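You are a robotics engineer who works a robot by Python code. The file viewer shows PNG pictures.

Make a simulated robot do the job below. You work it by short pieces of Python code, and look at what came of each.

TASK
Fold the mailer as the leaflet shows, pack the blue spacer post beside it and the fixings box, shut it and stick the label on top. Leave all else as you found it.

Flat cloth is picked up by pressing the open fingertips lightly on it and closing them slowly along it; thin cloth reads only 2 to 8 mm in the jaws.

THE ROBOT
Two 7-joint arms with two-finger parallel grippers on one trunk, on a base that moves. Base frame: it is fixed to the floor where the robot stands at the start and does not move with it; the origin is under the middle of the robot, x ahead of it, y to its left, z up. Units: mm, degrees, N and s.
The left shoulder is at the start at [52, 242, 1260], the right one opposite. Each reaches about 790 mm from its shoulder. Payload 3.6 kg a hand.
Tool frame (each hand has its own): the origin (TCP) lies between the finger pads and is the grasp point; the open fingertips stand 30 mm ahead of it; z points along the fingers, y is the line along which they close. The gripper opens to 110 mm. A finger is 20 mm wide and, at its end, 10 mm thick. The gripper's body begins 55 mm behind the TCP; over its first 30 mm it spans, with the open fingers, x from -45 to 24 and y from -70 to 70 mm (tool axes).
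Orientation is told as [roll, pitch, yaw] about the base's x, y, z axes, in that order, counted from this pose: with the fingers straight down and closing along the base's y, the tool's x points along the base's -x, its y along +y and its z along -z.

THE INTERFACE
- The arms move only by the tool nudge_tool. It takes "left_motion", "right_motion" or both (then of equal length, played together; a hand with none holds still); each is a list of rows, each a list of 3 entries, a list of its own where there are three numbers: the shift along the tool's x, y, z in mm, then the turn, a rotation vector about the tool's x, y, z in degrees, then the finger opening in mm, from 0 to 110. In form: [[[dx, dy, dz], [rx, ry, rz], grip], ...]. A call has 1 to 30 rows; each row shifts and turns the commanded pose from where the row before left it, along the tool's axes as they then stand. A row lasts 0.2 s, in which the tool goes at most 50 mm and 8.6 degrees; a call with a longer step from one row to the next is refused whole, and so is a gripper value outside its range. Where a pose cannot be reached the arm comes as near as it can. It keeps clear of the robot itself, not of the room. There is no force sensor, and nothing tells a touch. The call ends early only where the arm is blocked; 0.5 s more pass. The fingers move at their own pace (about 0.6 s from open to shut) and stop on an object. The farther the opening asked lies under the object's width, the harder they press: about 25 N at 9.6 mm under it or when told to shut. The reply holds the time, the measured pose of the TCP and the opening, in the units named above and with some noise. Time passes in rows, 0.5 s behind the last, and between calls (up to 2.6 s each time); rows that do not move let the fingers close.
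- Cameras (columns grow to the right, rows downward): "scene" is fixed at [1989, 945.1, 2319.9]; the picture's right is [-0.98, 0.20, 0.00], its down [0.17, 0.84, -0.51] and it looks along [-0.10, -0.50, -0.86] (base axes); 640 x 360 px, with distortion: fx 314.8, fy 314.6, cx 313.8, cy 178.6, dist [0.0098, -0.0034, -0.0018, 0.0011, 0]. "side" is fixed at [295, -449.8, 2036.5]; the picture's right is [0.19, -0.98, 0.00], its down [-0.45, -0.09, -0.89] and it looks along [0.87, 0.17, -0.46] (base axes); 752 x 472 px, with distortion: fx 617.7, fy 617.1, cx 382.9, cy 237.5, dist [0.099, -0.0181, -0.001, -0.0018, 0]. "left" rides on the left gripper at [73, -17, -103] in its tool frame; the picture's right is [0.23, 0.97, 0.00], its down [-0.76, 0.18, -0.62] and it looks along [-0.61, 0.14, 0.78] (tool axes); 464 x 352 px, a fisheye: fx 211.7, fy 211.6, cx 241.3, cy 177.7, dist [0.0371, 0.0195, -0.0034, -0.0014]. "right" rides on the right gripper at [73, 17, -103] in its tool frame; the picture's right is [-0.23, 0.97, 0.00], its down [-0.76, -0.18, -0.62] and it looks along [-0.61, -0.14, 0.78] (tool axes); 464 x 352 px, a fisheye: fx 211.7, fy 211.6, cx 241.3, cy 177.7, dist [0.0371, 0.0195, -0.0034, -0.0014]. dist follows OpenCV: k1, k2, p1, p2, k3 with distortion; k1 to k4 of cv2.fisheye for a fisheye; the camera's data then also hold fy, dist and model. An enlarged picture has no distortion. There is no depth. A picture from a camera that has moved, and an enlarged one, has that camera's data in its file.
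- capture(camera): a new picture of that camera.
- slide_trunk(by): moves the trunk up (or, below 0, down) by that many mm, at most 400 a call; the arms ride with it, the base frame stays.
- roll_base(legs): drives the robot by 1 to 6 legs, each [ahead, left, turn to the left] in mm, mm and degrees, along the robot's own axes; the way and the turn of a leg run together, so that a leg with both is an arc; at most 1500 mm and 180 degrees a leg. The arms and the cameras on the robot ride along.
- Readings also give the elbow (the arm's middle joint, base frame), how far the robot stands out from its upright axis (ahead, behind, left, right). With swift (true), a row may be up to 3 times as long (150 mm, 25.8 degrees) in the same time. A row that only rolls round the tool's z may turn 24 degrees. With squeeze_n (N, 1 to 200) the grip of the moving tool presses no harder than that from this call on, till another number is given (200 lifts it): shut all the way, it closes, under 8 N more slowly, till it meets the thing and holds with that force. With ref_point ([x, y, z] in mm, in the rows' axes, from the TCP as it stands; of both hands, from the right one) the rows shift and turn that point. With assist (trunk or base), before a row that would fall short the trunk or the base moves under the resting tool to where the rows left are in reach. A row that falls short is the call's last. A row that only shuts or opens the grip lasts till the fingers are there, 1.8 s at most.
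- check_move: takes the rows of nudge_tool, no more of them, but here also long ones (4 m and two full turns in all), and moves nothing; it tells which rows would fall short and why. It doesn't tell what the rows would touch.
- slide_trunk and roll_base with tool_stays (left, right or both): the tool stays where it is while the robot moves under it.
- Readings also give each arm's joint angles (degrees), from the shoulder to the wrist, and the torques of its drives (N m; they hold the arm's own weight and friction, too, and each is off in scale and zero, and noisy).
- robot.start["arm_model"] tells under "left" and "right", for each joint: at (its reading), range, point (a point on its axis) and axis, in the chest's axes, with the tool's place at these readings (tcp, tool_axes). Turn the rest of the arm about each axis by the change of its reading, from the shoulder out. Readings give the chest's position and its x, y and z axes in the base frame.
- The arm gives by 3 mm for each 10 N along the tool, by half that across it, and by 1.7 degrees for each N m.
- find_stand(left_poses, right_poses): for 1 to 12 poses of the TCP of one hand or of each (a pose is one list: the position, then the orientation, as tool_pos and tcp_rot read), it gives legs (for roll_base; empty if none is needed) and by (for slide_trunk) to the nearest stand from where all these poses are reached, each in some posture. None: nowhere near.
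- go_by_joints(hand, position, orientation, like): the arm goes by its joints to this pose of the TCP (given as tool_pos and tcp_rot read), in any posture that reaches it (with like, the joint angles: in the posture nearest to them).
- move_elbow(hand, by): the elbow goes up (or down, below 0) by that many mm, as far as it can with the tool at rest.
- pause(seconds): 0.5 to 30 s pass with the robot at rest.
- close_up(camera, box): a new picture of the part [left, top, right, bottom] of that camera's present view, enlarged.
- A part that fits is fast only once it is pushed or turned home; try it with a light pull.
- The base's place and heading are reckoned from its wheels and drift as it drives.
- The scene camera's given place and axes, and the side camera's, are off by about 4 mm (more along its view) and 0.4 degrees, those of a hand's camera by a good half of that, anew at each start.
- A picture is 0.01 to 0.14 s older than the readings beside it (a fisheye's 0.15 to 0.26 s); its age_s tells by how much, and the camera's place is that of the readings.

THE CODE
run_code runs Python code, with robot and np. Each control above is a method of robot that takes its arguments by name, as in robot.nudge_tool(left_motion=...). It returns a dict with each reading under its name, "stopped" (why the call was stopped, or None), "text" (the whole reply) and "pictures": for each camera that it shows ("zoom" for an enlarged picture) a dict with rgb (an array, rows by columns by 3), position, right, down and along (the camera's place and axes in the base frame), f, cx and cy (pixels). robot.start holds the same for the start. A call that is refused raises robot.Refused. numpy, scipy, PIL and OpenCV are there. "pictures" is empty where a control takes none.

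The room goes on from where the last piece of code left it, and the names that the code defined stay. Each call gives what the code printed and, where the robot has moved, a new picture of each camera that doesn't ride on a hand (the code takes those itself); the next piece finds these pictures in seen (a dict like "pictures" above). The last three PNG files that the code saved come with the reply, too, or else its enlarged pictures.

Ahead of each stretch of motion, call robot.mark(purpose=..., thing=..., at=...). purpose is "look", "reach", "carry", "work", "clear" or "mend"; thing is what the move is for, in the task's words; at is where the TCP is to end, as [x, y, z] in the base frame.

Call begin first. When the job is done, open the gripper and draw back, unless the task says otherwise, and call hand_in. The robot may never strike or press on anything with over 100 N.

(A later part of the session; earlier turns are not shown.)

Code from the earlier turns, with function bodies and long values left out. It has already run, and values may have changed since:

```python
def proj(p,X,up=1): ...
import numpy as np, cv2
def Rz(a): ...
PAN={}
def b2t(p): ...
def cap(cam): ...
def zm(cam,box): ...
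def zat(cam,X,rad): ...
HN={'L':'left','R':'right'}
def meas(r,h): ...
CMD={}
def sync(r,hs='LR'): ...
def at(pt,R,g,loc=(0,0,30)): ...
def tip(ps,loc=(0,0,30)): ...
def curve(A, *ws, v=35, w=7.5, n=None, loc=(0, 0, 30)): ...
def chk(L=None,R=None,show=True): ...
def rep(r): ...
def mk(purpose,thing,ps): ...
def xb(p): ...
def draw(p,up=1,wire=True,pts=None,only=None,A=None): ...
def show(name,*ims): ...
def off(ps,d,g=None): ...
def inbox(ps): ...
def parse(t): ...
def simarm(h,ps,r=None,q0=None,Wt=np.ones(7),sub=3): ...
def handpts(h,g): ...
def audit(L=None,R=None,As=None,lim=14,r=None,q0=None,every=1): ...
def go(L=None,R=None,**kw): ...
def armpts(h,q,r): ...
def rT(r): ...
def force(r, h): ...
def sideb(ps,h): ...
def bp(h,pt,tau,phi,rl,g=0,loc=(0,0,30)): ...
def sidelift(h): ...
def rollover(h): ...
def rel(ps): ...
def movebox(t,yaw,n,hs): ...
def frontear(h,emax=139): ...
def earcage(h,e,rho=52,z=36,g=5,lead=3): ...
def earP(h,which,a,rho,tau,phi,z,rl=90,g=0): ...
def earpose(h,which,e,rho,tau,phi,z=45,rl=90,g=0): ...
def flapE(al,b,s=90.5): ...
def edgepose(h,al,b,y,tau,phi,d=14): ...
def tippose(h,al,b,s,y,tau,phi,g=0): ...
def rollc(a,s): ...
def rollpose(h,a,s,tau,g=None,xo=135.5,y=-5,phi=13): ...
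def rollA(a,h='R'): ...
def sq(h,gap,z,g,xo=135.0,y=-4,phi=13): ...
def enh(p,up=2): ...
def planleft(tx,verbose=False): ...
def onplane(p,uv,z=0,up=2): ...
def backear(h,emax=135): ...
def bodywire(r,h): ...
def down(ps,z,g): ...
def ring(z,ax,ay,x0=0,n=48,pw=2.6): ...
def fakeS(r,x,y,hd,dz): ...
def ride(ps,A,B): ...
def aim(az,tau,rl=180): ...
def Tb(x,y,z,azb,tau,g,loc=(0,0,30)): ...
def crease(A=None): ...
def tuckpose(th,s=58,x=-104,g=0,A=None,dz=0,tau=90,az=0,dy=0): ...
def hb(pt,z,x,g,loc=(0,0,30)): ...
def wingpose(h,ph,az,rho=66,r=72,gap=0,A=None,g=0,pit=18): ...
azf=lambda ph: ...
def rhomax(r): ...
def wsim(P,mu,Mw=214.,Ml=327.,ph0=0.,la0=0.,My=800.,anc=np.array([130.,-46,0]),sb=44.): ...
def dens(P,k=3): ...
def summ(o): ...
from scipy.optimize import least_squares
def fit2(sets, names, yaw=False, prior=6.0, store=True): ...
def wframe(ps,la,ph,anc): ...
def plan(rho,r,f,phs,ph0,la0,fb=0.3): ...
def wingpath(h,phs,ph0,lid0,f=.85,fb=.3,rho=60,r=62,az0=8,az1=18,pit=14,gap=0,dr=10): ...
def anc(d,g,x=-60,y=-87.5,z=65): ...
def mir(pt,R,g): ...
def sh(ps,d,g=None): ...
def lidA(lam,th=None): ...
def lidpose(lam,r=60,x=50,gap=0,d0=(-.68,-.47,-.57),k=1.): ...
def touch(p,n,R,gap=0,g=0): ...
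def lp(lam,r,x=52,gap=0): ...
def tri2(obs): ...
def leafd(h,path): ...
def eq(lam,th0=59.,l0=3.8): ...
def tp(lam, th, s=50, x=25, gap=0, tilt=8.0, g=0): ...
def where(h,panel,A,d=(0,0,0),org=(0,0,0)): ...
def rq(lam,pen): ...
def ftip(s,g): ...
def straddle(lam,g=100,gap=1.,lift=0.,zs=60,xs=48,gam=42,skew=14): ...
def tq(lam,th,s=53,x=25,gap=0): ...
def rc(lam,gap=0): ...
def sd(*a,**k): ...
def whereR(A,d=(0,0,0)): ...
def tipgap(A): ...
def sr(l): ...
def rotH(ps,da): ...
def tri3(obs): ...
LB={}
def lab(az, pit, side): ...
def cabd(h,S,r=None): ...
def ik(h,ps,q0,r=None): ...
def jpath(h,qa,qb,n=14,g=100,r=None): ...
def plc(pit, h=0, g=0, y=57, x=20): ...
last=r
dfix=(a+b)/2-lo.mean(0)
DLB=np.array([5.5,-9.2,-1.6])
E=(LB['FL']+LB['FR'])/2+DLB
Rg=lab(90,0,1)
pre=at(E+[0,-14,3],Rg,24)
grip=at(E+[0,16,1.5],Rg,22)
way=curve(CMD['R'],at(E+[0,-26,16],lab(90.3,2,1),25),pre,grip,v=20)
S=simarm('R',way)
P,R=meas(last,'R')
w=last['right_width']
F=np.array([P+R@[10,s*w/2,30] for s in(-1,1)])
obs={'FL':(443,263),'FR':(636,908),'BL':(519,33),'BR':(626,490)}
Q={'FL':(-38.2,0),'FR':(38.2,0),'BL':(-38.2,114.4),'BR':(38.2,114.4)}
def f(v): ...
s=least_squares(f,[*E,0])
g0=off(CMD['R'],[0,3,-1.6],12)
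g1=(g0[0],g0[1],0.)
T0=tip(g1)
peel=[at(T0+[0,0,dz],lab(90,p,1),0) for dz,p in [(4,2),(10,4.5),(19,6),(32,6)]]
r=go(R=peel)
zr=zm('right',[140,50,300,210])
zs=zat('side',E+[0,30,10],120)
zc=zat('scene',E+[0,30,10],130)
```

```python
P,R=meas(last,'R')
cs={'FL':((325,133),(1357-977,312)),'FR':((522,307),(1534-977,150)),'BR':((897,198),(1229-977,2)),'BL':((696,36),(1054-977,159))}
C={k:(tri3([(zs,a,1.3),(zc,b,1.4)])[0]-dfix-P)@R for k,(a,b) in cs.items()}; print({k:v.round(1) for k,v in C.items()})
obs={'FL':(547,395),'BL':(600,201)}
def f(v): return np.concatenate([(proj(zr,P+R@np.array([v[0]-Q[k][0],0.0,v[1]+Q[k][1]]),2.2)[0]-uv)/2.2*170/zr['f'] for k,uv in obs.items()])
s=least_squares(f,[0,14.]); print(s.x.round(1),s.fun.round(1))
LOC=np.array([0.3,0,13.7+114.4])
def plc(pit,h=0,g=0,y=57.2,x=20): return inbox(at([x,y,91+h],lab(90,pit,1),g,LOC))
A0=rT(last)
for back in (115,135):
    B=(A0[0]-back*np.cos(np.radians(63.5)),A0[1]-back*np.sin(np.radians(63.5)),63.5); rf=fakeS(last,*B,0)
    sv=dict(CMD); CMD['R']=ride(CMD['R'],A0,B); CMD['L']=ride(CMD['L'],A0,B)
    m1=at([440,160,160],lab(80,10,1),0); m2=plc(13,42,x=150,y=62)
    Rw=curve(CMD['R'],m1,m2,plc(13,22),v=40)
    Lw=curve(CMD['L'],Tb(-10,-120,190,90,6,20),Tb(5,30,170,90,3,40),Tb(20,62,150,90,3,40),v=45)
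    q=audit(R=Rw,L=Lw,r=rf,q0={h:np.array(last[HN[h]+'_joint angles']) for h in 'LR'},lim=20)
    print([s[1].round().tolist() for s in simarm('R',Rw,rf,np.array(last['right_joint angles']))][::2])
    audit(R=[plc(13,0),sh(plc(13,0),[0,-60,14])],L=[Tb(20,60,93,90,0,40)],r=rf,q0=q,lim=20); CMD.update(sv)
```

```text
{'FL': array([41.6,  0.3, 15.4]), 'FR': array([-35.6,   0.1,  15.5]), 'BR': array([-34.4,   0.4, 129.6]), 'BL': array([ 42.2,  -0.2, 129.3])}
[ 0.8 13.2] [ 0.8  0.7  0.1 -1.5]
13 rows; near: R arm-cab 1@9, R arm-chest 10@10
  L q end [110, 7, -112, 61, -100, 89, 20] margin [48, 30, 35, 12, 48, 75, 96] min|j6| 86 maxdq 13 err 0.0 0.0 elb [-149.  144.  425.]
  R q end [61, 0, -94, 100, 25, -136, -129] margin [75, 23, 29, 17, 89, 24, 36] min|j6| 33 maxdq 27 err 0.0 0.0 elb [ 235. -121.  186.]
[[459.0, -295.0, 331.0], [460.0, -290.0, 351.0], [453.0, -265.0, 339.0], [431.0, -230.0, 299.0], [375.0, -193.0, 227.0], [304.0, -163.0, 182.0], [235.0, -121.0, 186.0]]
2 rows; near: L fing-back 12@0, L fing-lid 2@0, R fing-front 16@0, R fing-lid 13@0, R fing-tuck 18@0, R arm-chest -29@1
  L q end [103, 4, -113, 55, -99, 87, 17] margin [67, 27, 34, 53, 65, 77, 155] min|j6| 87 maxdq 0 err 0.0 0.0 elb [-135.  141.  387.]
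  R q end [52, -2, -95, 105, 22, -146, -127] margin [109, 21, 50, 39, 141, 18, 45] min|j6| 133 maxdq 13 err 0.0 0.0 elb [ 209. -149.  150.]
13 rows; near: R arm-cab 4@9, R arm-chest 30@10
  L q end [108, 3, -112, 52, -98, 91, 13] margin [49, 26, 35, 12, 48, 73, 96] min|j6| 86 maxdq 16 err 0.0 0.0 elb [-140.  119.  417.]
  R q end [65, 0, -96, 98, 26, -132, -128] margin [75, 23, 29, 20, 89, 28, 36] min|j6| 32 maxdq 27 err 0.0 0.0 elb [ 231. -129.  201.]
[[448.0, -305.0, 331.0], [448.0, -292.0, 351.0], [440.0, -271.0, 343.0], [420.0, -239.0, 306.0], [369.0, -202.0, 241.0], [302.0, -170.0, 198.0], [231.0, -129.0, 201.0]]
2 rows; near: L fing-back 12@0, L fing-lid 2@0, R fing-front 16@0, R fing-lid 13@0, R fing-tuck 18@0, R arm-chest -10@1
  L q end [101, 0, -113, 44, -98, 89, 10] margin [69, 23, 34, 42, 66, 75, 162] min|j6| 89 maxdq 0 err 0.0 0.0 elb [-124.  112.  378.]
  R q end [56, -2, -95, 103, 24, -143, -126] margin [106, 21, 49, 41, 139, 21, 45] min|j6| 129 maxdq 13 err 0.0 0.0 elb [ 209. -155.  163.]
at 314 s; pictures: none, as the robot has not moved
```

```python
import inspect
import dis
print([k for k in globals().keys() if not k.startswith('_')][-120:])
print(rT(last))
print({k:(np.round(v[0]),v[2]) for k,v in CMD.items()})
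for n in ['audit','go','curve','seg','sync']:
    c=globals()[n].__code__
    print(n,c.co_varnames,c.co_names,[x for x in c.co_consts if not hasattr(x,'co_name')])
print(last['text'] if 'text' in last else last.keys())
```

```text
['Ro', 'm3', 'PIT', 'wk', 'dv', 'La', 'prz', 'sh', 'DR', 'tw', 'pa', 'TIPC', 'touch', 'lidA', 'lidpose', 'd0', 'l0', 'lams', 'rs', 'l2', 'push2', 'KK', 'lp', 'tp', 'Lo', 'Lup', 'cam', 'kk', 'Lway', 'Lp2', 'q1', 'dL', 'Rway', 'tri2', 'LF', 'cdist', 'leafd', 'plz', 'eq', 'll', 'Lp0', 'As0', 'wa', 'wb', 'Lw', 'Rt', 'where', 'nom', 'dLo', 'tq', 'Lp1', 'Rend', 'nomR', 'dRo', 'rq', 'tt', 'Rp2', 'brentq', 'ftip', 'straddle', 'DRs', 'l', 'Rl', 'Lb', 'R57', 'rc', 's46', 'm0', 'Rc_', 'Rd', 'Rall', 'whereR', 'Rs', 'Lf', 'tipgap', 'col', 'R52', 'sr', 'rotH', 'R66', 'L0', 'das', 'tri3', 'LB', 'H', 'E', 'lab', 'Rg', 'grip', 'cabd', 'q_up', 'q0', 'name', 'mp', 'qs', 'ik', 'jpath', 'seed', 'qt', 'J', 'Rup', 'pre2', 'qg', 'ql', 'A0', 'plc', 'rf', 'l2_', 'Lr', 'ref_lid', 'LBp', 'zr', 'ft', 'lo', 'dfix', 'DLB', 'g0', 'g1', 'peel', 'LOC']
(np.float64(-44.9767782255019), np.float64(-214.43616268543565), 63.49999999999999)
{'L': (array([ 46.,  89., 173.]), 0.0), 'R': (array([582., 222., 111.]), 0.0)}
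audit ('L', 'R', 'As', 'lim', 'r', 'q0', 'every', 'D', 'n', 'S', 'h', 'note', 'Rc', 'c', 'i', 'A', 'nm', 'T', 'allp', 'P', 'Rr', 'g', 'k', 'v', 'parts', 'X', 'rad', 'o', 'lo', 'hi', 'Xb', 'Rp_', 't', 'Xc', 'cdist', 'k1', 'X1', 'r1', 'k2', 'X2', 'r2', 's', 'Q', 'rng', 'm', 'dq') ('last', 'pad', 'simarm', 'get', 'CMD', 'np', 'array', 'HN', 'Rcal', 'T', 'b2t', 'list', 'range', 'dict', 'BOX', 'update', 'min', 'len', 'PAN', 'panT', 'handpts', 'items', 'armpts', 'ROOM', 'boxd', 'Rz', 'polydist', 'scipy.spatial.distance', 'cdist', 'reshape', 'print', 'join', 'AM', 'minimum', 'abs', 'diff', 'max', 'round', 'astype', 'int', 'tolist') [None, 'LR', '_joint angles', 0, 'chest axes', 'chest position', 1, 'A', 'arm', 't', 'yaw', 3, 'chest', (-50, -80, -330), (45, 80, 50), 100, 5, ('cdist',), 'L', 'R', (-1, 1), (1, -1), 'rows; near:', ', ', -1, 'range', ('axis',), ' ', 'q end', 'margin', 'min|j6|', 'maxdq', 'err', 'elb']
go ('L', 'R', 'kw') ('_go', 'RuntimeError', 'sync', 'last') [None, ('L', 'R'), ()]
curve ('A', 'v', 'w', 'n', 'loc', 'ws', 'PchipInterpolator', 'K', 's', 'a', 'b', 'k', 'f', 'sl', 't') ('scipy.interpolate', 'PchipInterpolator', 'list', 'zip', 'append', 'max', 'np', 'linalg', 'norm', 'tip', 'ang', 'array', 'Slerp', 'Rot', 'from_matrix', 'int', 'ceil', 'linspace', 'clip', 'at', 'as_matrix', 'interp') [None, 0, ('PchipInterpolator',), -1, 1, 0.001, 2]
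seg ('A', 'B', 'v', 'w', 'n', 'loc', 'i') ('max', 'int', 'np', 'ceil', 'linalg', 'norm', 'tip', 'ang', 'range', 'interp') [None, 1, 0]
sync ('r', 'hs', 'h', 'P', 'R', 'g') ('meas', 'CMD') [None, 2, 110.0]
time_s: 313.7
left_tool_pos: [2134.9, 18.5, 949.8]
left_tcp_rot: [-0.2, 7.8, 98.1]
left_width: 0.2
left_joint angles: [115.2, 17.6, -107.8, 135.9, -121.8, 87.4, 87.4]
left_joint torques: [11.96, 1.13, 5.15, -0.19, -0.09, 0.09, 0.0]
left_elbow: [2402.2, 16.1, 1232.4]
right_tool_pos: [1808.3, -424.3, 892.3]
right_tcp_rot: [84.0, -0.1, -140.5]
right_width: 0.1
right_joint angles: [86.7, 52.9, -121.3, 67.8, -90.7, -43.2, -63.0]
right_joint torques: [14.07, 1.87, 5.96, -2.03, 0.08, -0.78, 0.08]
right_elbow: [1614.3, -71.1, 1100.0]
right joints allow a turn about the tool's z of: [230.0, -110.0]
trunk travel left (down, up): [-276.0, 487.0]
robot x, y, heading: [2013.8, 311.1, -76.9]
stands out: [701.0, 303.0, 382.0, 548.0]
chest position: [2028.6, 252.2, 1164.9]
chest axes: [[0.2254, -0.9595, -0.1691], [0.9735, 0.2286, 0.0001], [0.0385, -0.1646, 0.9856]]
at 314 s; pictures: none, as the robot has not moved
```

```python
print({k:v for k,v in PAN.items() if k in('lid','back','front','tuck','base','bottom')})
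import os; print(sorted(os.listdir('.'))[-60:], os.getcwd())
from PIL import Image
a=robot.capture(camera='scene')['pictures']['scene']; b=robot.capture(camera='side')['pictures']['side']
Image.fromarray(a['rgb']).resize((1280,720)).save('s.png'); Image.fromarray(b['rgb']).save('d.png')
```

```text
{'base': (None, array([0. , 0. , 1.5]), array([1., 0., 0.]), array([[-133.,  -87.,    3.],
       [ 133.,  -87.,    3.],
       [ 133.,   87.,    3.],
       [-133.,   87.,    3.]])), 'front': ('base', array([  0. , -87. ,   1.5]), array([-1.,  0.,  0.]), array([[-131. ,  -87. ,    3. ],
       [-131. , -175.3,    3. ],
       [ -11. , -175.3,    3. ],
       [  -8. , -167. ,    3. ],
       [   0. , -164. ,    3. ],
       [   8. , -167. ,    3. ],
       [  11. , -175.3,    3. ],
       [ 131. , -175.3,    3. ],
       [ 131. ,  -87. ,    3. ]])), 'back': ('base', array([ 0. , 87. ,  1.5]), array([1., 0., 0.]), array([[-131. ,   87. ,    3. ],
       [ 131. ,   87. ,    3. ],
       [ 131. ,  175.5,    3. ],
       [-131. ,  175.5,    3. ]])), 'lid': ('back', array([  0. , 175.8,   1.5]), array([1., 0., 0.]), array([[-122.5,  175.8,    3. ],
       [ 122.5,  175.8,    3. ],
       [ 122.5,  344.7,    3. ],
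       [-122.5,  344.7,    3. ]])), 'tuck': ('lid', array([  0. , 344.7,   1.5]), array([1., 0., 0.]), array([[-118. ,  344.7,    3. ],
       [-118. ,  408. ,    3. ],
       [-112. ,  421. ,    3. ],
       [-100. ,  426.3,    3. ],
       [ 100. ,  426.3,    3. ],
       [ 112. ,  421. ,    3. ],
       [ 118. ,  408. ,    3. ],
       [ 118. ,  344.7,    3. ]]))}
['.link', '.mark', '.new', '.shown', 'L.png', 'R.png', 'a.png', 'b.png', 'c.png', 'lib0.py', 'lib1.py', 'lib2.py', 'lib3.py', 'lib4.py', 'now.json', 'pics', 'printed.txt'] /workdir/runs/start0
at 314 s; pictures: s.png, d.png
```

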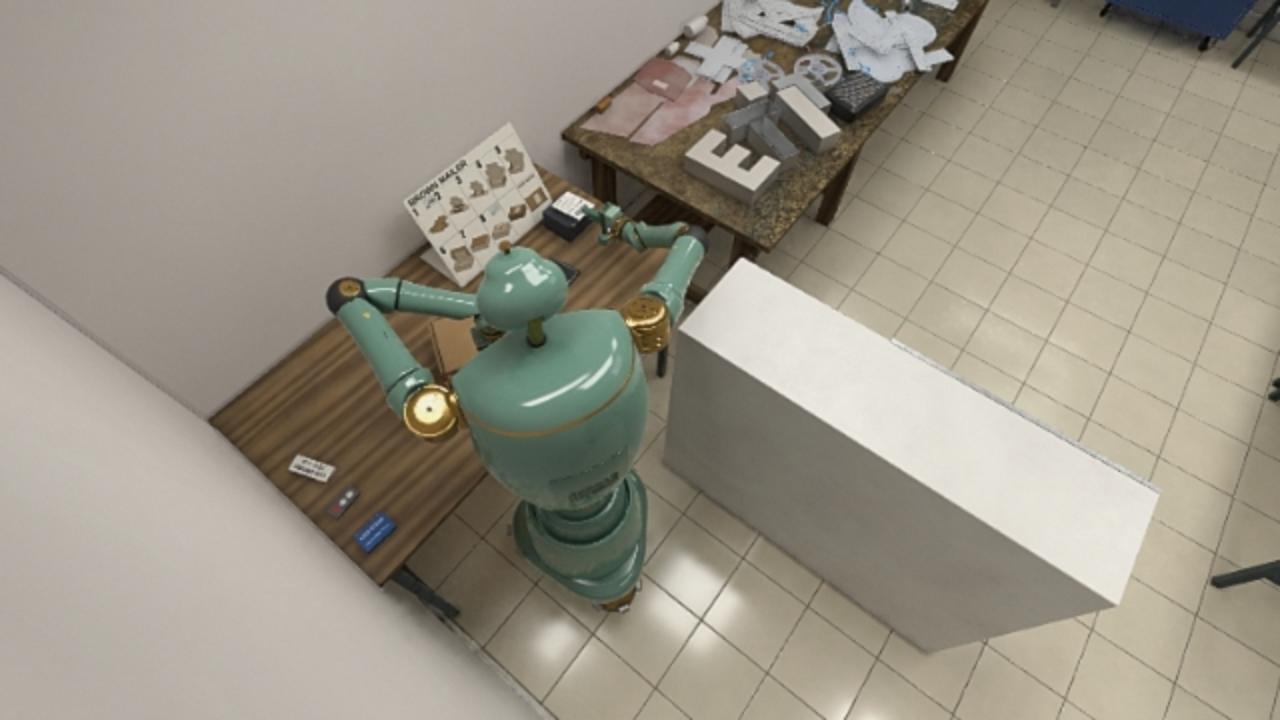

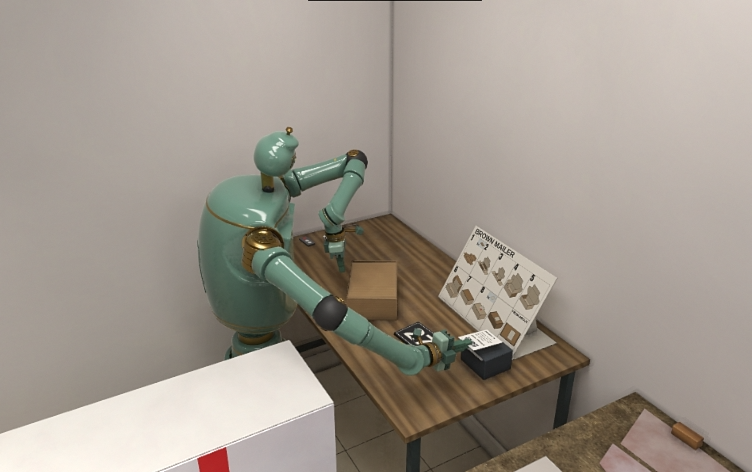

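```python
a=robot.close_up(camera='side',box=[450,280,550,355])['pictures']['zoom']; b=robot.close_up(camera='scene',box=[225,85,285,130])['pictures']['zoom']
Image.fromarray(a['rgb']).resize((1200,900),Image.LANCZOS).save('a.png'); Image.fromarray(b['rgb']).resize((1200,900),Image.LANCZOS).save('b.png')
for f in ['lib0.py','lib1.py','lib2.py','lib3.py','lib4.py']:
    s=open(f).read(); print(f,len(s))
```

```text
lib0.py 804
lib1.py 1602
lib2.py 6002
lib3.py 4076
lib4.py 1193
at 314 s; pictures: a.png, b.png
```

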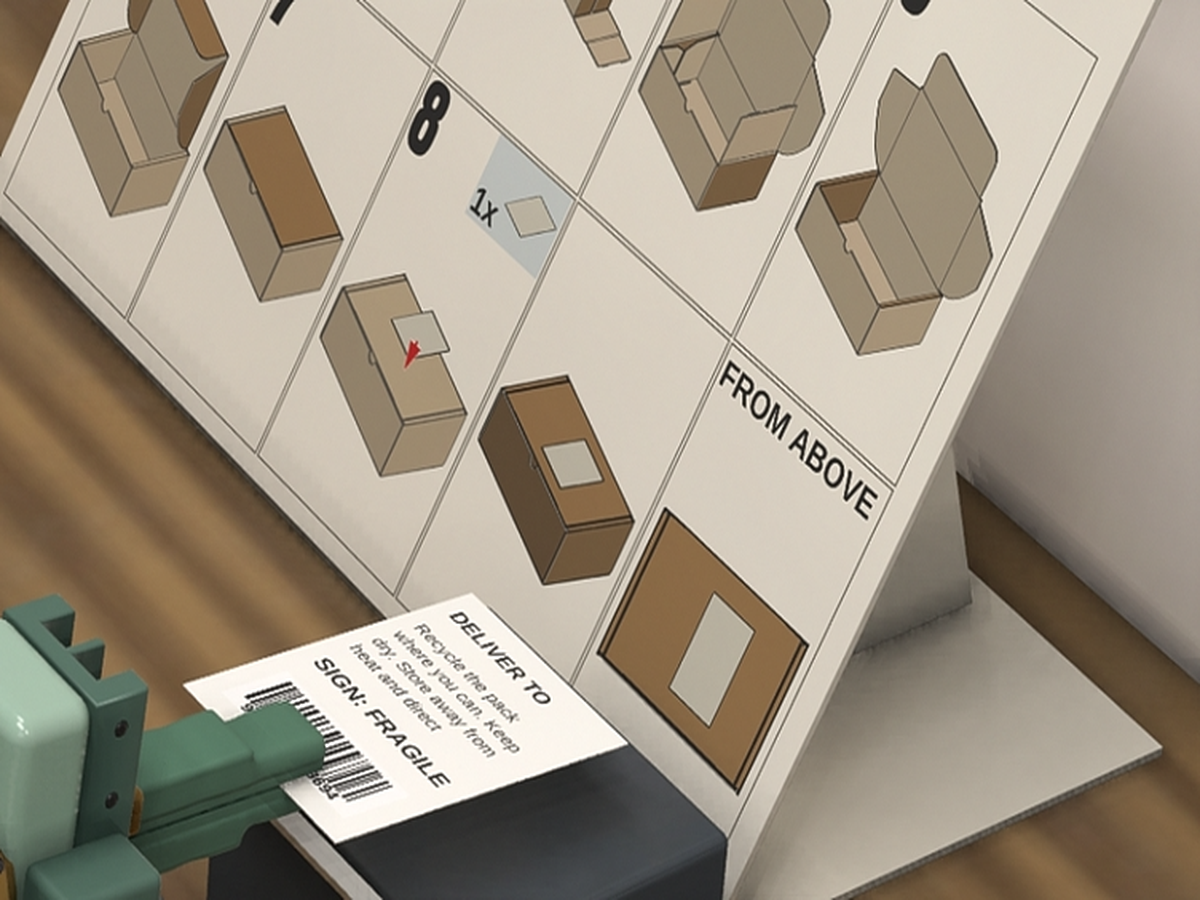

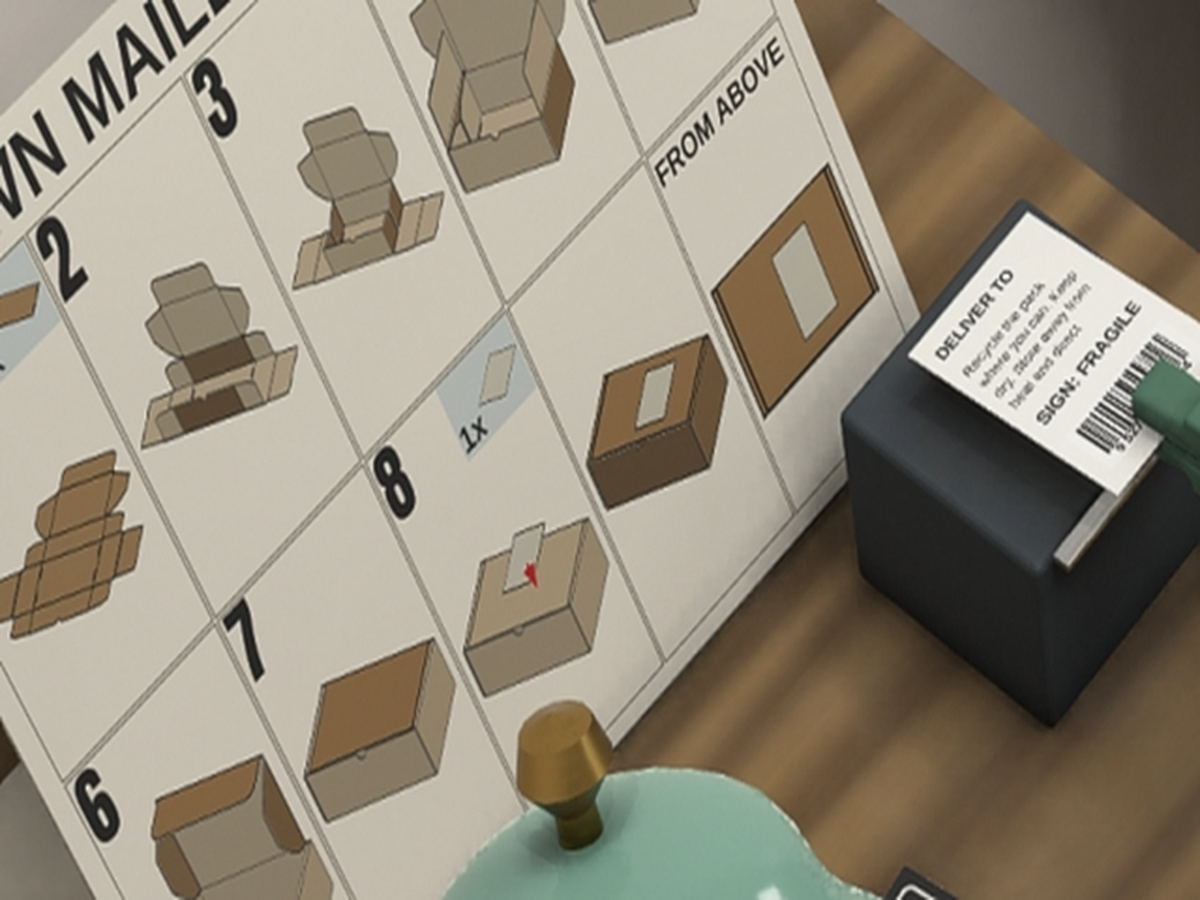

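```python
A0=rT(last)
def trial(back,Rws,Lws,turn=0,dz=0,out=30):
    hd=A0[2]+turn; hm=np.radians(A0[2]+turn/2)
    B=(A0[0]-back*np.cos(hm),A0[1]-back*np.sin(hm),hd)
    f=fakeS(last,B[0],B[1],B[2],dz)
    R0=ride(CMD['R'],A0,B); L0=ride(CMD['L'],A0,B)
    R0=off(R0,[0,0,dz]); L0=off(L0,[0,0,dz])
    sv=dict(CMD); CMD['R']=R0; CMD['L']=L0
    try:
        Rp=curve(R0,*Rws,v=40,w=7.5); Lp=curve(L0,*Lws,n=len(Rp))
        e=Rp[-1]; Rp2=Rp+[(e[0]-e[1][:,2]*out,e[1],8.)]
        print('--- back',back,'turn',turn,'base',np.round(B),'rows',len(Rp))
        audit(L=Lp+[Lp[-1]],R=Rp2,r=f)
        S=simarm('R',Rp2,f); print(' elbows',[tuple(np.round(s[1]).astype(int).tolist()) for s in S[::2]],'cab',cabd('R',S,f))
    finally: CMD.update(sv)
Lws=[Tb(-10,-120,190,90,6,20),Tb(5,30,170,90,3,40),Tb(20,62,150,90,3,40)]
for back in (140,160,180):
    trial(back,[at([440,160,200],lab(80,10,1),0),plc(13,75,x=150,y=62),plc(13,22)],Lws)
```

```text
--- back 140 turn 0 base [-107. -340.   63.] rows 14
15 rows; near: R arm-chest 23@14
  L q end [108, 2, -112, 49, -98, 91, 12] margin [49, 25, 35, 10, 46, 73, 92] min|j6| 86 maxdq 10 err 0.0 0.0 elb [-138.  112.  415.]
  R q end [67, -2, -99, 101, 37, -143, -118] margin [65, 21, 23, 17, 84, 21, 36] min|j6| 27 maxdq 26 err 0.0 0.0 elb [ 225. -125.  212.]
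 elbows [(447, -311, 338), (449, -306, 375), (443, -284, 383), (431, -251, 364), (395, -202, 311), (332, -167, 244), (269, -132, 228), (225, -125, 212)] cab [ 39. 117.]
--- back 160 turn 0 base [-116. -358.   63.] rows 14
15 rows; near: 
  L q end [106, -3, -113, 36, -97, 94, 3] margin [49, 20, 34, 10, 46, 70, 92] min|j6| 86 maxdq 14 err 0.0 0.0 elb [-122.   80.  402.]
  R q end [72, -2, -101, 99, 38, -138, -118] margin [65, 21, 23, 20, 83, 26, 37] min|j6| 26 maxdq 25 err 0.0 0.0 elb [ 221. -133.  230.]
 elbows [(436, -321, 337), (436, -308, 374), (430, -288, 387), (418, -260, 372), (385, -213, 326), (328, -175, 266), (263, -141, 248), (221, -133, 230)] cab [ 41. 117.]
--- back 180 turn 0 base [-125. -376.   63.] rows 14
15 rows; near: R arm-cab 33@0
  L q end [102, -12, -114, 15, -97, 99, -10] margin [49, 10, 32, 10, 46, 64, 92] min|j6| 86 maxdq 27 err 3.6 0.4 elb [-93.  33. 380.]
  R q end [76, -2, -103, 96, 39, -133, -118] margin [64, 21, 21, 24, 82, 31, 39] min|j6| 25 maxdq 25 err 0.0 0.0 elb [ 215. -142.  249.]
 elbows [(425, -331, 336), (423, -311, 371), (416, -293, 390), (405, -269, 381), (375, -225, 341), (322, -185, 288), (256, -150, 267), (215, -142, 249)] cab [ 33. 116.]
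at 314 s; pictures: none, as the robot has not moved
```

```python
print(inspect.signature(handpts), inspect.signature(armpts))
hp=handpts(40.) if len(inspect.signature(handpts).parameters)==1 else None
c=handpts.__code__; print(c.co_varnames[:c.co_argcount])
from scipy.spatial.distance import cdist
LABP=np.array([[x,0,z] for x in np.linspace(-38.2,38.2,9) for z in np.linspace(13.7,128.1,12)])
def labd(Lp,Rp):
    out=[]
    for l,r_ in zip(Lp,Rp):
        X=r_[0]+LABP@r_[1].T
        F=np.array([[x,s*(l[2]/2+y),z] for x in(-10,0,10) for s in(-1,1) for y in(0,10) for z in(30,15,0,-20,-40)])
        out.append(cdist(X,l[0]+F@l[1].T).min())
    return np.round(out)
def trial2(back,Rws,Lws,out=30):
    hm=np.radians(A0[2]); B=(A0[0]-back*np.cos(hm),A0[1]-back*np.sin(hm),A0[2])
    # during the roll
    qL=np.array(last['left_joint angles']); cb=[]
    for t in np.linspace(0,1,8)[1:]:
        Bt=tuple(np.array(A0)+(np.array(B)-np.array(A0))*t); f=fakeS(last,*Bt,0)
        s=simarm('L',[CMD['L']],f,qL)[-1]; qL=s[0]
        cb.append(cabd('R',[(np.array(last['right_joint angles']),)],f)[0])
    print('roll: cab',cb,'qL',qL.round(),'elb',s[1].round())
    f=fakeS(last,*B,0); f['left_joint angles']=qL.tolist()
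    R0=ride(CMD['R'],A0,B); L0=CMD['L']
    sv=dict(CMD); CMD['R']=R0
    try:
        Rp=curve(R0,*Rws,v=42,w=7.5); Lp=curve(L0,*Lws,n=len(Rp))
        e=plc(12,0); Rp2=Rp+[e,(e[0]-e[1][:,2]*out,e[1],8.)]
        print('--- back',back,'base',np.round(B),'rows',len(Rp))
        audit(L=Lp+[Lp[-1],Tb(20,60,91,90,3,40)],R=Rp2,r=f,lim=40)
        S=simarm('R',Rp2,f); print(' elbows',[tuple(np.round(s[1]).astype(int).tolist()) for s in S[::2]],'cab',[cabd('R',[s],f)[0] for s in S])
        print(' q',[np.round(s[0]).astype(int).tolist() for s in S[::2]])
        print(' label-L',labd(Lp,Rp))
    finally: CMD.update(sv)
trial2(140,[at([430,150,195],lab(80,10,1),0),plc(12,62,x=150,y=57),plc(12,20)],[Tb(24,10,155,90,4,25),Tb(20,66,160,90,3,40)])
```

```text
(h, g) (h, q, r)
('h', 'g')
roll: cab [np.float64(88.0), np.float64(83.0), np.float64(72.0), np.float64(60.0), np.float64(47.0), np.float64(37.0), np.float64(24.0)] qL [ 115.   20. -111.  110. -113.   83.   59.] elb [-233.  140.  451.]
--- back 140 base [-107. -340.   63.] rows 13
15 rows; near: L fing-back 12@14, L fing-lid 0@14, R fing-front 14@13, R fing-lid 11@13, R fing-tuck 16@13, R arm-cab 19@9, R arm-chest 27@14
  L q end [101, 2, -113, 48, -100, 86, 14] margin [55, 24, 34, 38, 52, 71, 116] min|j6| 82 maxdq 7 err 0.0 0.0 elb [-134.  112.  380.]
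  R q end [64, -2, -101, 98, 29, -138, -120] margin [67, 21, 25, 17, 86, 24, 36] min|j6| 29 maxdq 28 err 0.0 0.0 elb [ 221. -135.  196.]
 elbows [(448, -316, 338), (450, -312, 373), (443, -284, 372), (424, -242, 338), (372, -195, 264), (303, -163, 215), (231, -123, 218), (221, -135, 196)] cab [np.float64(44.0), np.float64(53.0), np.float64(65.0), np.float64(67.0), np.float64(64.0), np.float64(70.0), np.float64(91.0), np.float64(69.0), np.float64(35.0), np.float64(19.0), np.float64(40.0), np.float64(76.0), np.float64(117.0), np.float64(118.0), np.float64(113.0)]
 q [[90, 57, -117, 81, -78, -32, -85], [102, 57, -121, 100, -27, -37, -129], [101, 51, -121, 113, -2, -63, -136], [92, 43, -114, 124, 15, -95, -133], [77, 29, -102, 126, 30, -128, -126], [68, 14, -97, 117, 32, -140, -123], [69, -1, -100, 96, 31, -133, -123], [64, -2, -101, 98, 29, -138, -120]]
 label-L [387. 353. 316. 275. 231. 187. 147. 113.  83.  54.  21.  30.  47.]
at 314 s; pictures: none, as the robot has not moved
```

```python
def trial3(back,R1w,Rws,Lws,out=30):
    R1=curve(CMD['R'],*R1w,v=42); S1=simarm('R',R1); qR=S1[-1][0]
    print('lift rows',len(R1),'q',qR.round(),'elb',S1[-1][1].round(),'cab',cabd('R',S1))
    hm=np.radians(A0[2]); B=(A0[0]-back*np.cos(hm),A0[1]-back*np.sin(hm),A0[2])
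    qL=np.array(last['left_joint angles']); cb=[]
    for t in np.linspace(0,1,8)[1:]:
        Bt=tuple(np.array(A0)+(np.array(B)-np.array(A0))*t); f=fakeS(last,*Bt,0)
        s=simarm('L',[CMD['L']],f,qL)[-1]; qL=s[0]
        cb.append(int(cabd('R',[(qR,)],f)[0]))
    print('roll: cab',cb,'qL',qL.round(),'elb',s[1].round())
    f=fakeS(last,*B,0); f['left_joint angles']=qL.tolist(); f['right_joint angles']=qR.tolist()
    R0=ride(R1[-1],A0,B); L0=CMD['L']
    sv=dict(CMD); CMD['R']=R0
    try:
        Rp=curve(R0,*Rws,v=42,w=7.5); Lp=curve(L0,*Lws,n=len(Rp))
        e=plc(12,0); Rp2=Rp+[e,(e[0]-e[1][:,2]*out,e[1],8.)]
        print('--- back',back,'base',np.round(B),'rows',len(Rp),'tips',[tuple(tip(p).round().astype(int).tolist()) for p in ([R0]+Rp)[::2]])
        audit(L=Lp+[Lp[-1],Tb(20,60,91,90,3,40)],R=Rp2,r=f,lim=40)
        S=simarm('R',Rp2,f); print(' elbows',[tuple(np.round(s[1]).astype(int).tolist()) for s in S[::2]],'cab',[int(cabd('R',[s],f)[0]) for s in S])
        print(' q',[np.round(s[0]).astype(int).tolist() for s in S[::2]])
        print(' label-L',labd(Lp,Rp))
    finally: CMD.update(sv)
trial3(140,[at([500,275,205],lab(84,9,1),0)],[plc(12,100,x=175,y=52),plc(12,58,x=60,y=52),plc(12,20)],[Tb(15,10,160,90,4,25),Tb(20,68,160,90,3,40)])
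trial3(135,[at([470,280,215],lab(82,9,1),0)],[plc(12,110,x=160,y=52),plc(12,66,x=55,y=50),plc(12,20)],[Tb(10,10,160,90,4,25),Tb(20,68,160,90,3,40)])
```

```text
lift rows 4 q [ 103.   58. -121.   99.  -35.  -32. -125.] elb [ 514. -193.  377.] cab [102. 116.]
roll: cab [140, 139, 127, 112, 97, 83, 70] qL [ 115.   20. -111.  110. -113.   83.   59.] elb [-233.  140.  451.]
--- back 140 base [-107. -340.   63.] rows 11 tips [(438, 150, 205), (362, 101, 209), (289, 79, 211), (220, 74, 211), (153, 95, 198), (96, 141, 161)]
13 rows; near: L fing-back 12@12, L fing-lid 0@12, R fing-front 14@11, R fing-lid 11@11, R fing-tuck 16@11, R arm-cab 29@6, R arm-chest 18@6
  L q end [101, 2, -113, 48, -100, 86, 14] margin [55, 24, 34, 38, 52, 71, 117] min|j6| 82 maxdq 9 err 0.0 0.0 elb [-134.  112.  380.]
  R q end [67, -2, -104, 98, 35, -140, -115] margin [64, 21, 22, 9, 122, 17, 35] min|j6| 46 maxdq 18 err 0.0 0.0 elb [ 222. -126.  209.]
 elbows [(453, -328, 385), (448, -300, 373), (417, -233, 327), (353, -183, 250), (288, -140, 234), (231, -114, 233), (222, -126, 209)] cab [56, 48, 60, 84, 89, 54, 29, 43, 73, 101, 127, 127, 120]
 q [[106, 59, -125, 112, -17, -47, -134], [102, 54, -121, 129, 6, -80, -136], [89, 41, -109, 135, 27, -116, -128], [74, 24, -95, 131, 42, -146, -121], [72, 10, -97, 115, 40, -144, -120], [72, -2, -104, 96, 36, -134, -118], [67, -2, -104, 98, 35, -140, -115]]
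 label-L [295. 251. 212. 176. 144. 114.  84.  44.   5.  17.  48.]
lift rows 4 q [ 105.   56. -121.  105.  -20.  -40. -134.] elb [ 512. -181.  383.] cab [101. 119.]
roll: cab [148, 146, 136, 122, 107, 94, 81] qL [ 115.   20. -111.  111. -114.   83.   60.] elb [-231.  145.  451.]
--- back 135 base [-105. -335.   63.] rows 10 tips [(410, 159, 215), (331, 107, 220), (256, 86, 221), (185, 82, 221), (116, 122, 191), (74, 159, 131)]
12 rows; near: L fing-back 12@11, L fing-lid 0@11, R fing-front 14@10, R fing-lid 11@10, R fing-tuck 16@10, R arm-cab 34@5, R arm-chest 13@6
  L q end [102, 3, -113, 51, -100, 85, 16] margin [55, 25, 34, 37, 52, 71, 117] min|j6| 82 maxdq 10 err 0.0 0.0 elb [-137.  119.  382.]
  R q end [67, -2, -104, 98, 36, -142, -114] margin [64, 21, 24, 9, 120, 13, 34] min|j6| 56 maxdq 19 err 0.0 0.0 elb [ 223. -121.  209.]
 elbows [(453, -307, 386), (440, -265, 364), (393, -196, 298), (317, -155, 233), (257, -118, 233), (229, -110, 228)] cab [67, 68, 87, 99, 66, 34, 47, 79, 106, 129, 129, 122]
 q [[106, 57, -123, 118, -6, -57, -138], [98, 49, -116, 132, 15, -93, -135], [83, 33, -101, 134, 37, -132, -125], [71, 16, -92, 125, 44, -151, -120], [72, 3, -99, 107, 40, -143, -118], [72, -2, -107, 94, 36, -134, -115]]
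 label-L [267. 222. 182. 147. 115.  86.  46.   4.  11.  48.]
at 314 s; pictures: none, as the robot has not moved
```

```python
trial3(140,[at([500,280,205],lab(84,9,1),0)],[at([275,150,188],lab(72,11,1),0),plc(12,44,x=80,y=82),plc(12,20)],[Tb(15,10,180,90,4,25),Tb(20,66,175,90,3,40)])
print(plc(12,44,x=80,y=82)[0], tip(plc(12,20)))
```

```text
lift rows 4 q [ 103.   57. -121.   98.  -35.  -32. -125.] elb [ 513. -188.  377.] cab [102. 116.]
roll: cab [141, 139, 132, 116, 101, 87, 74] qL [ 115.   20. -111.  110. -113.   83.   59.] elb [-233.  140.  451.]
--- back 140 base [-107. -340.   63.] rows 10 tips [(438, 155, 205), (363, 152, 200), (289, 150, 190), (217, 149, 177), (146, 149, 158), (74, 159, 131)]
12 rows; near: L fing-back 12@11, L fing-lid 0@11, R fing-front 14@10, R fing-lid 11@10, R fing-tuck 16@10, R body-front 28@7, R body-lid 30@7, R body-tuck 31@7, R body-earFR 32@6, R body-wingR 34@6, R body-sideR 30@6, R body-topR 29@6, R body-inR 31@6, R arm-chest 27@11
  L q end [101, 2, -113, 48, -100, 86, 14] margin [54, 24, 34, 38, 53, 69, 118] min|j6| 83 maxdq 10 err 0.0 0.0 elb [-134.  112.  380.]
  R q end [64, -2, -100, 98, 29, -138, -121] margin [65, 21, 23, 26, 133, 26, 37] min|j6| 43 maxdq 13 err 0.0 0.0 elb [ 221. -136.  195.]
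 elbows [(448, -299, 383), (433, -256, 373), (401, -202, 337), (341, -156, 277), (267, -132, 226), (227, -125, 213)] cab [74, 75, 82, 100, 103, 83, 68, 69, 88, 116, 117, 113]
 q [[105, 54, -124, 105, -19, -44, -132], [101, 46, -121, 115, 2, -69, -135], [93, 34, -113, 118, 17, -94, -132], [81, 20, -104, 114, 29, -119, -127], [71, 6, -99, 103, 31, -132, -124], [68, -1, -102, 93, 29, -130, -122]]
 label-L [297. 250. 204. 158. 114.  75.  43.  28.  44.  62.]
[122.9 123.7 161.6] [ 74.2 158.9 131.4]
at 314 s; pictures: none, as the robot has not moved
```

```python
R1=curve(CMD['R'],at([500,280,205],lab(84,9,1),0),v=42)
mk('carry','label',plc(12,0))
r=go(R=R1); rep(r)
print(r['right_joint angles'], b2t(r['right_elbow']).round())
hm=np.radians(A0[2]); cb=[]
for t in (0,.5,1):
    f=fakeS(last,A0[0]-140*t*np.cos(hm),A0[1]-140*t*np.sin(hm),A0[2],0); cb.append(cabd('R',[(np.array(last['right_joint angles']),)],f)[0])
print(cb)
assert min(cb)>45
Lkeep=CMD['L']
r=robot.roll_base(legs=[[-140,0,0]],tool_stays='left'); last=r; sync(r); print(r['stopped']); rep(r); print(rT(r), Lkeep[0].round(1), CMD['L'][0].round(1), r['left_joint angles'], r['right_joint angles'])
pL=cap('left'); pR=cap('right')
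show('a.png',draw(pL,2),draw(pR,2))
```

```text
L tip [ 50.2  91.8 140.2] err [ 2.2 -0.4 -2.7] rot [-0.2  0.3  0. ] w 0.2 elb [-156.  260.  452.] q [115, 18, -108, 136, -122, 87, 87]
R tip [500.1 278.6 207.2] err [ 0.2 -1.4  2.3] rot [-0.2  0.1  0.2] w 0.1 elb [ 514. -189.  377.] q [103, 57, -121, 99, -34, -31, -126]
L tip [ 50.2  91.8 140.2] err [ 2.2 -0.4 -2.7] rot [-0.2  0.3  0. ] w 0.2 elb [-156.  260.  452.] q [115, 18, -108, 136, -122, 87, 87]
R tip [500.1 278.6 207.2] err [ 0.2 -1.4  2.3] rot [-0.2  0.1  0.2] w 0.1 elb [ 514. -189.  377.] q [103, 57, -121, 99, -34, -31, -126]
[103.4, 57.4, -121.0, 98.6, -33.9, -31.4, -125.5] [ 514. -189.  377.]
[np.float64(146.0), np.float64(124.0), np.float64(75.0)]
None
L tip [ 51.5  90.  138.3] err [0. 0. 0.] rot [0. 0. 0.] w 0.2 elb [-227.  136.  449.] q [114, 20, -110, 109, -114, 83, 59]
R tip [438.9 152.1 206.3] err [0. 0. 0.] rot [0. 0. 0.] w 0.1 elb [ 451. -319.  380.] q [103, 57, -121, 98, -34, -31, -125]
(np.float64(-107.95004189428028), np.float64(-341.70111490285694), 63.800000000000004) [ 46.   88.7 172.6] [ 49.5  86.5 168. ] [114.1, 20.1, -110.4, 109.4, -114.0, 83.4, 59.1] [103.3, 57.4, -120.9, 98.5, -34.3, -31.3, -125.2]
at 318 s; pictures: scene, side, a.png
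```

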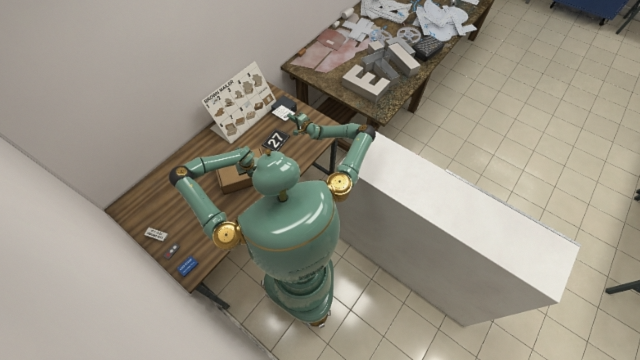

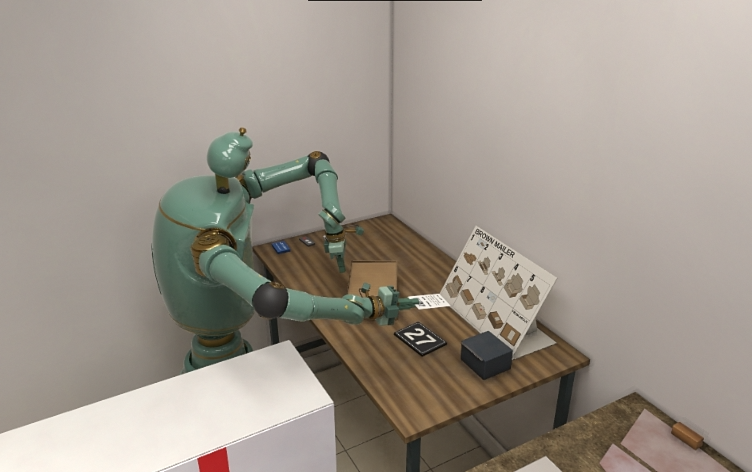

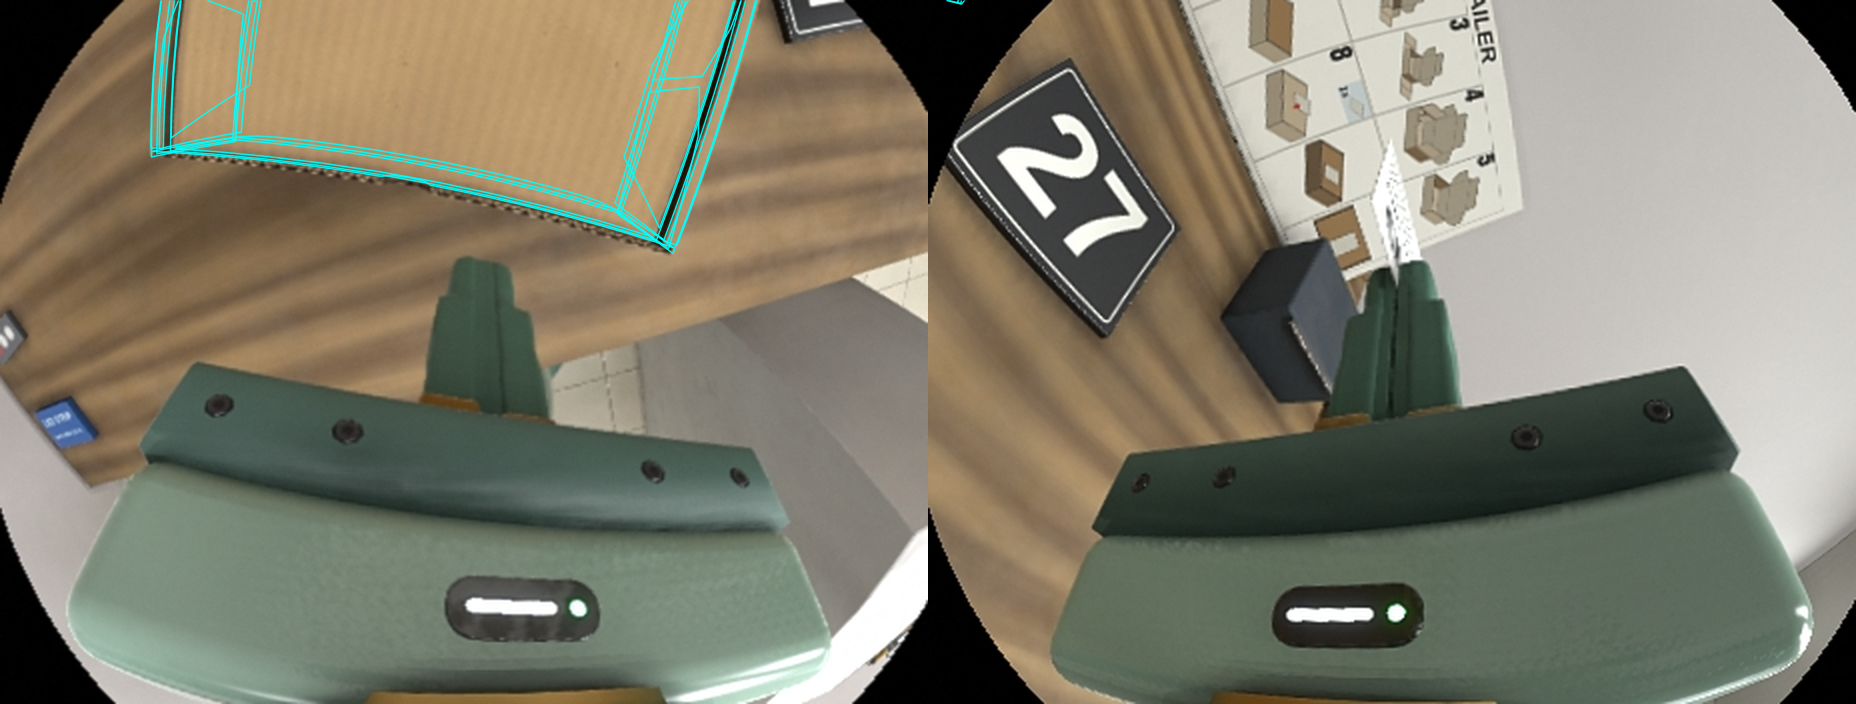

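```python
Rp=curve(CMD['R'],at([275,150,194],lab(72,11,1),0),plc(12,50,x=80,y=82),plc(12,20),v=42)
Lp=curve(CMD['L'],Tb(15,10,184,90,4,25),Tb(20,66,175,90,3,40),n=len(Rp))
audit(L=Lp,R=Rp,lim=45); print(labd(Lp,Rp)); S=simarm('R',Rp); c_=cabd('R',S); print(c_)
assert c_[0]>45 and labd(Lp,Rp).min()>20
chk(L=Lp,R=Rp)
mk('carry','label',plc(12,0))
r=go(L=Lp,R=Rp)
pL=cap('left'); pR=cap('right')
def labpts(ps): return ps[0]+np.array([[-38.2,0,13.7],[38.2,0,13.7],[38.2,0,128.1],[-38.2,0,128.1]])@ps[1].T
print(xb(tip(meas(r,'R'),LOC)).round(1), xb(tip(meas(r,'L'))).round(1))
show('a.png',draw(pL,3,pts=labpts(meas(r,'R')),only=['lid','sideL','sideR'])); show('b.png',draw(pR,3,pts=labpts(meas(r,'R')),only=['lid','sideL','front']))
```

```text
10 rows; near: R fing-front 33@9, R fing-lid 31@9, R fing-tuck 36@9, R body-front 33@7, R body-lid 35@7, R body-tuck 36@7, R body-earFR 39@6, R body-wingR 41@6, R body-sideR 37@6, R body-topR 36@6, R body-inR 37@6
  L q end [110, 2, -112, 47, -98, 95, 9] margin [54, 25, 35, 39, 53, 69, 118] min|j6| 84 maxdq 10 err 0.0 0.0 elb [-134.  108.  426.]
  R q end [70, -1, -101, 96, 32, -133, -122] margin [65, 22, 23, 26, 131, 31, 36] min|j6| 43 maxdq 13 err 0.0 0.0 elb [ 231. -122.  221.]
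[296. 249. 203. 157. 113.  73.  41.  26.  43.  62.]
[ 73. 107.]
check(10 rows): every row is in reach
L tip [127.6 247.6 177.7] err [-1.  -0.8  2.7] rot [ 0.1  0.1 -0.4] w 40.1 elb [-136.  111.  427.] q [110, 2, -112, 48, -98, 95, 9]
R tip [ 74.2 158.6 131. ] err [-0.2 -0.2 -0.4] rot [ 0.1  0.1 -0.5] w 0.1 elb [ 227. -125.  217.] q [69, -2, -100, 96, 31, -133, -123]
[ 21.   56.9 110.6] [ 19.5  64.8 177.7]
at 321 s; pictures: scene, side, a.png, b.png
```

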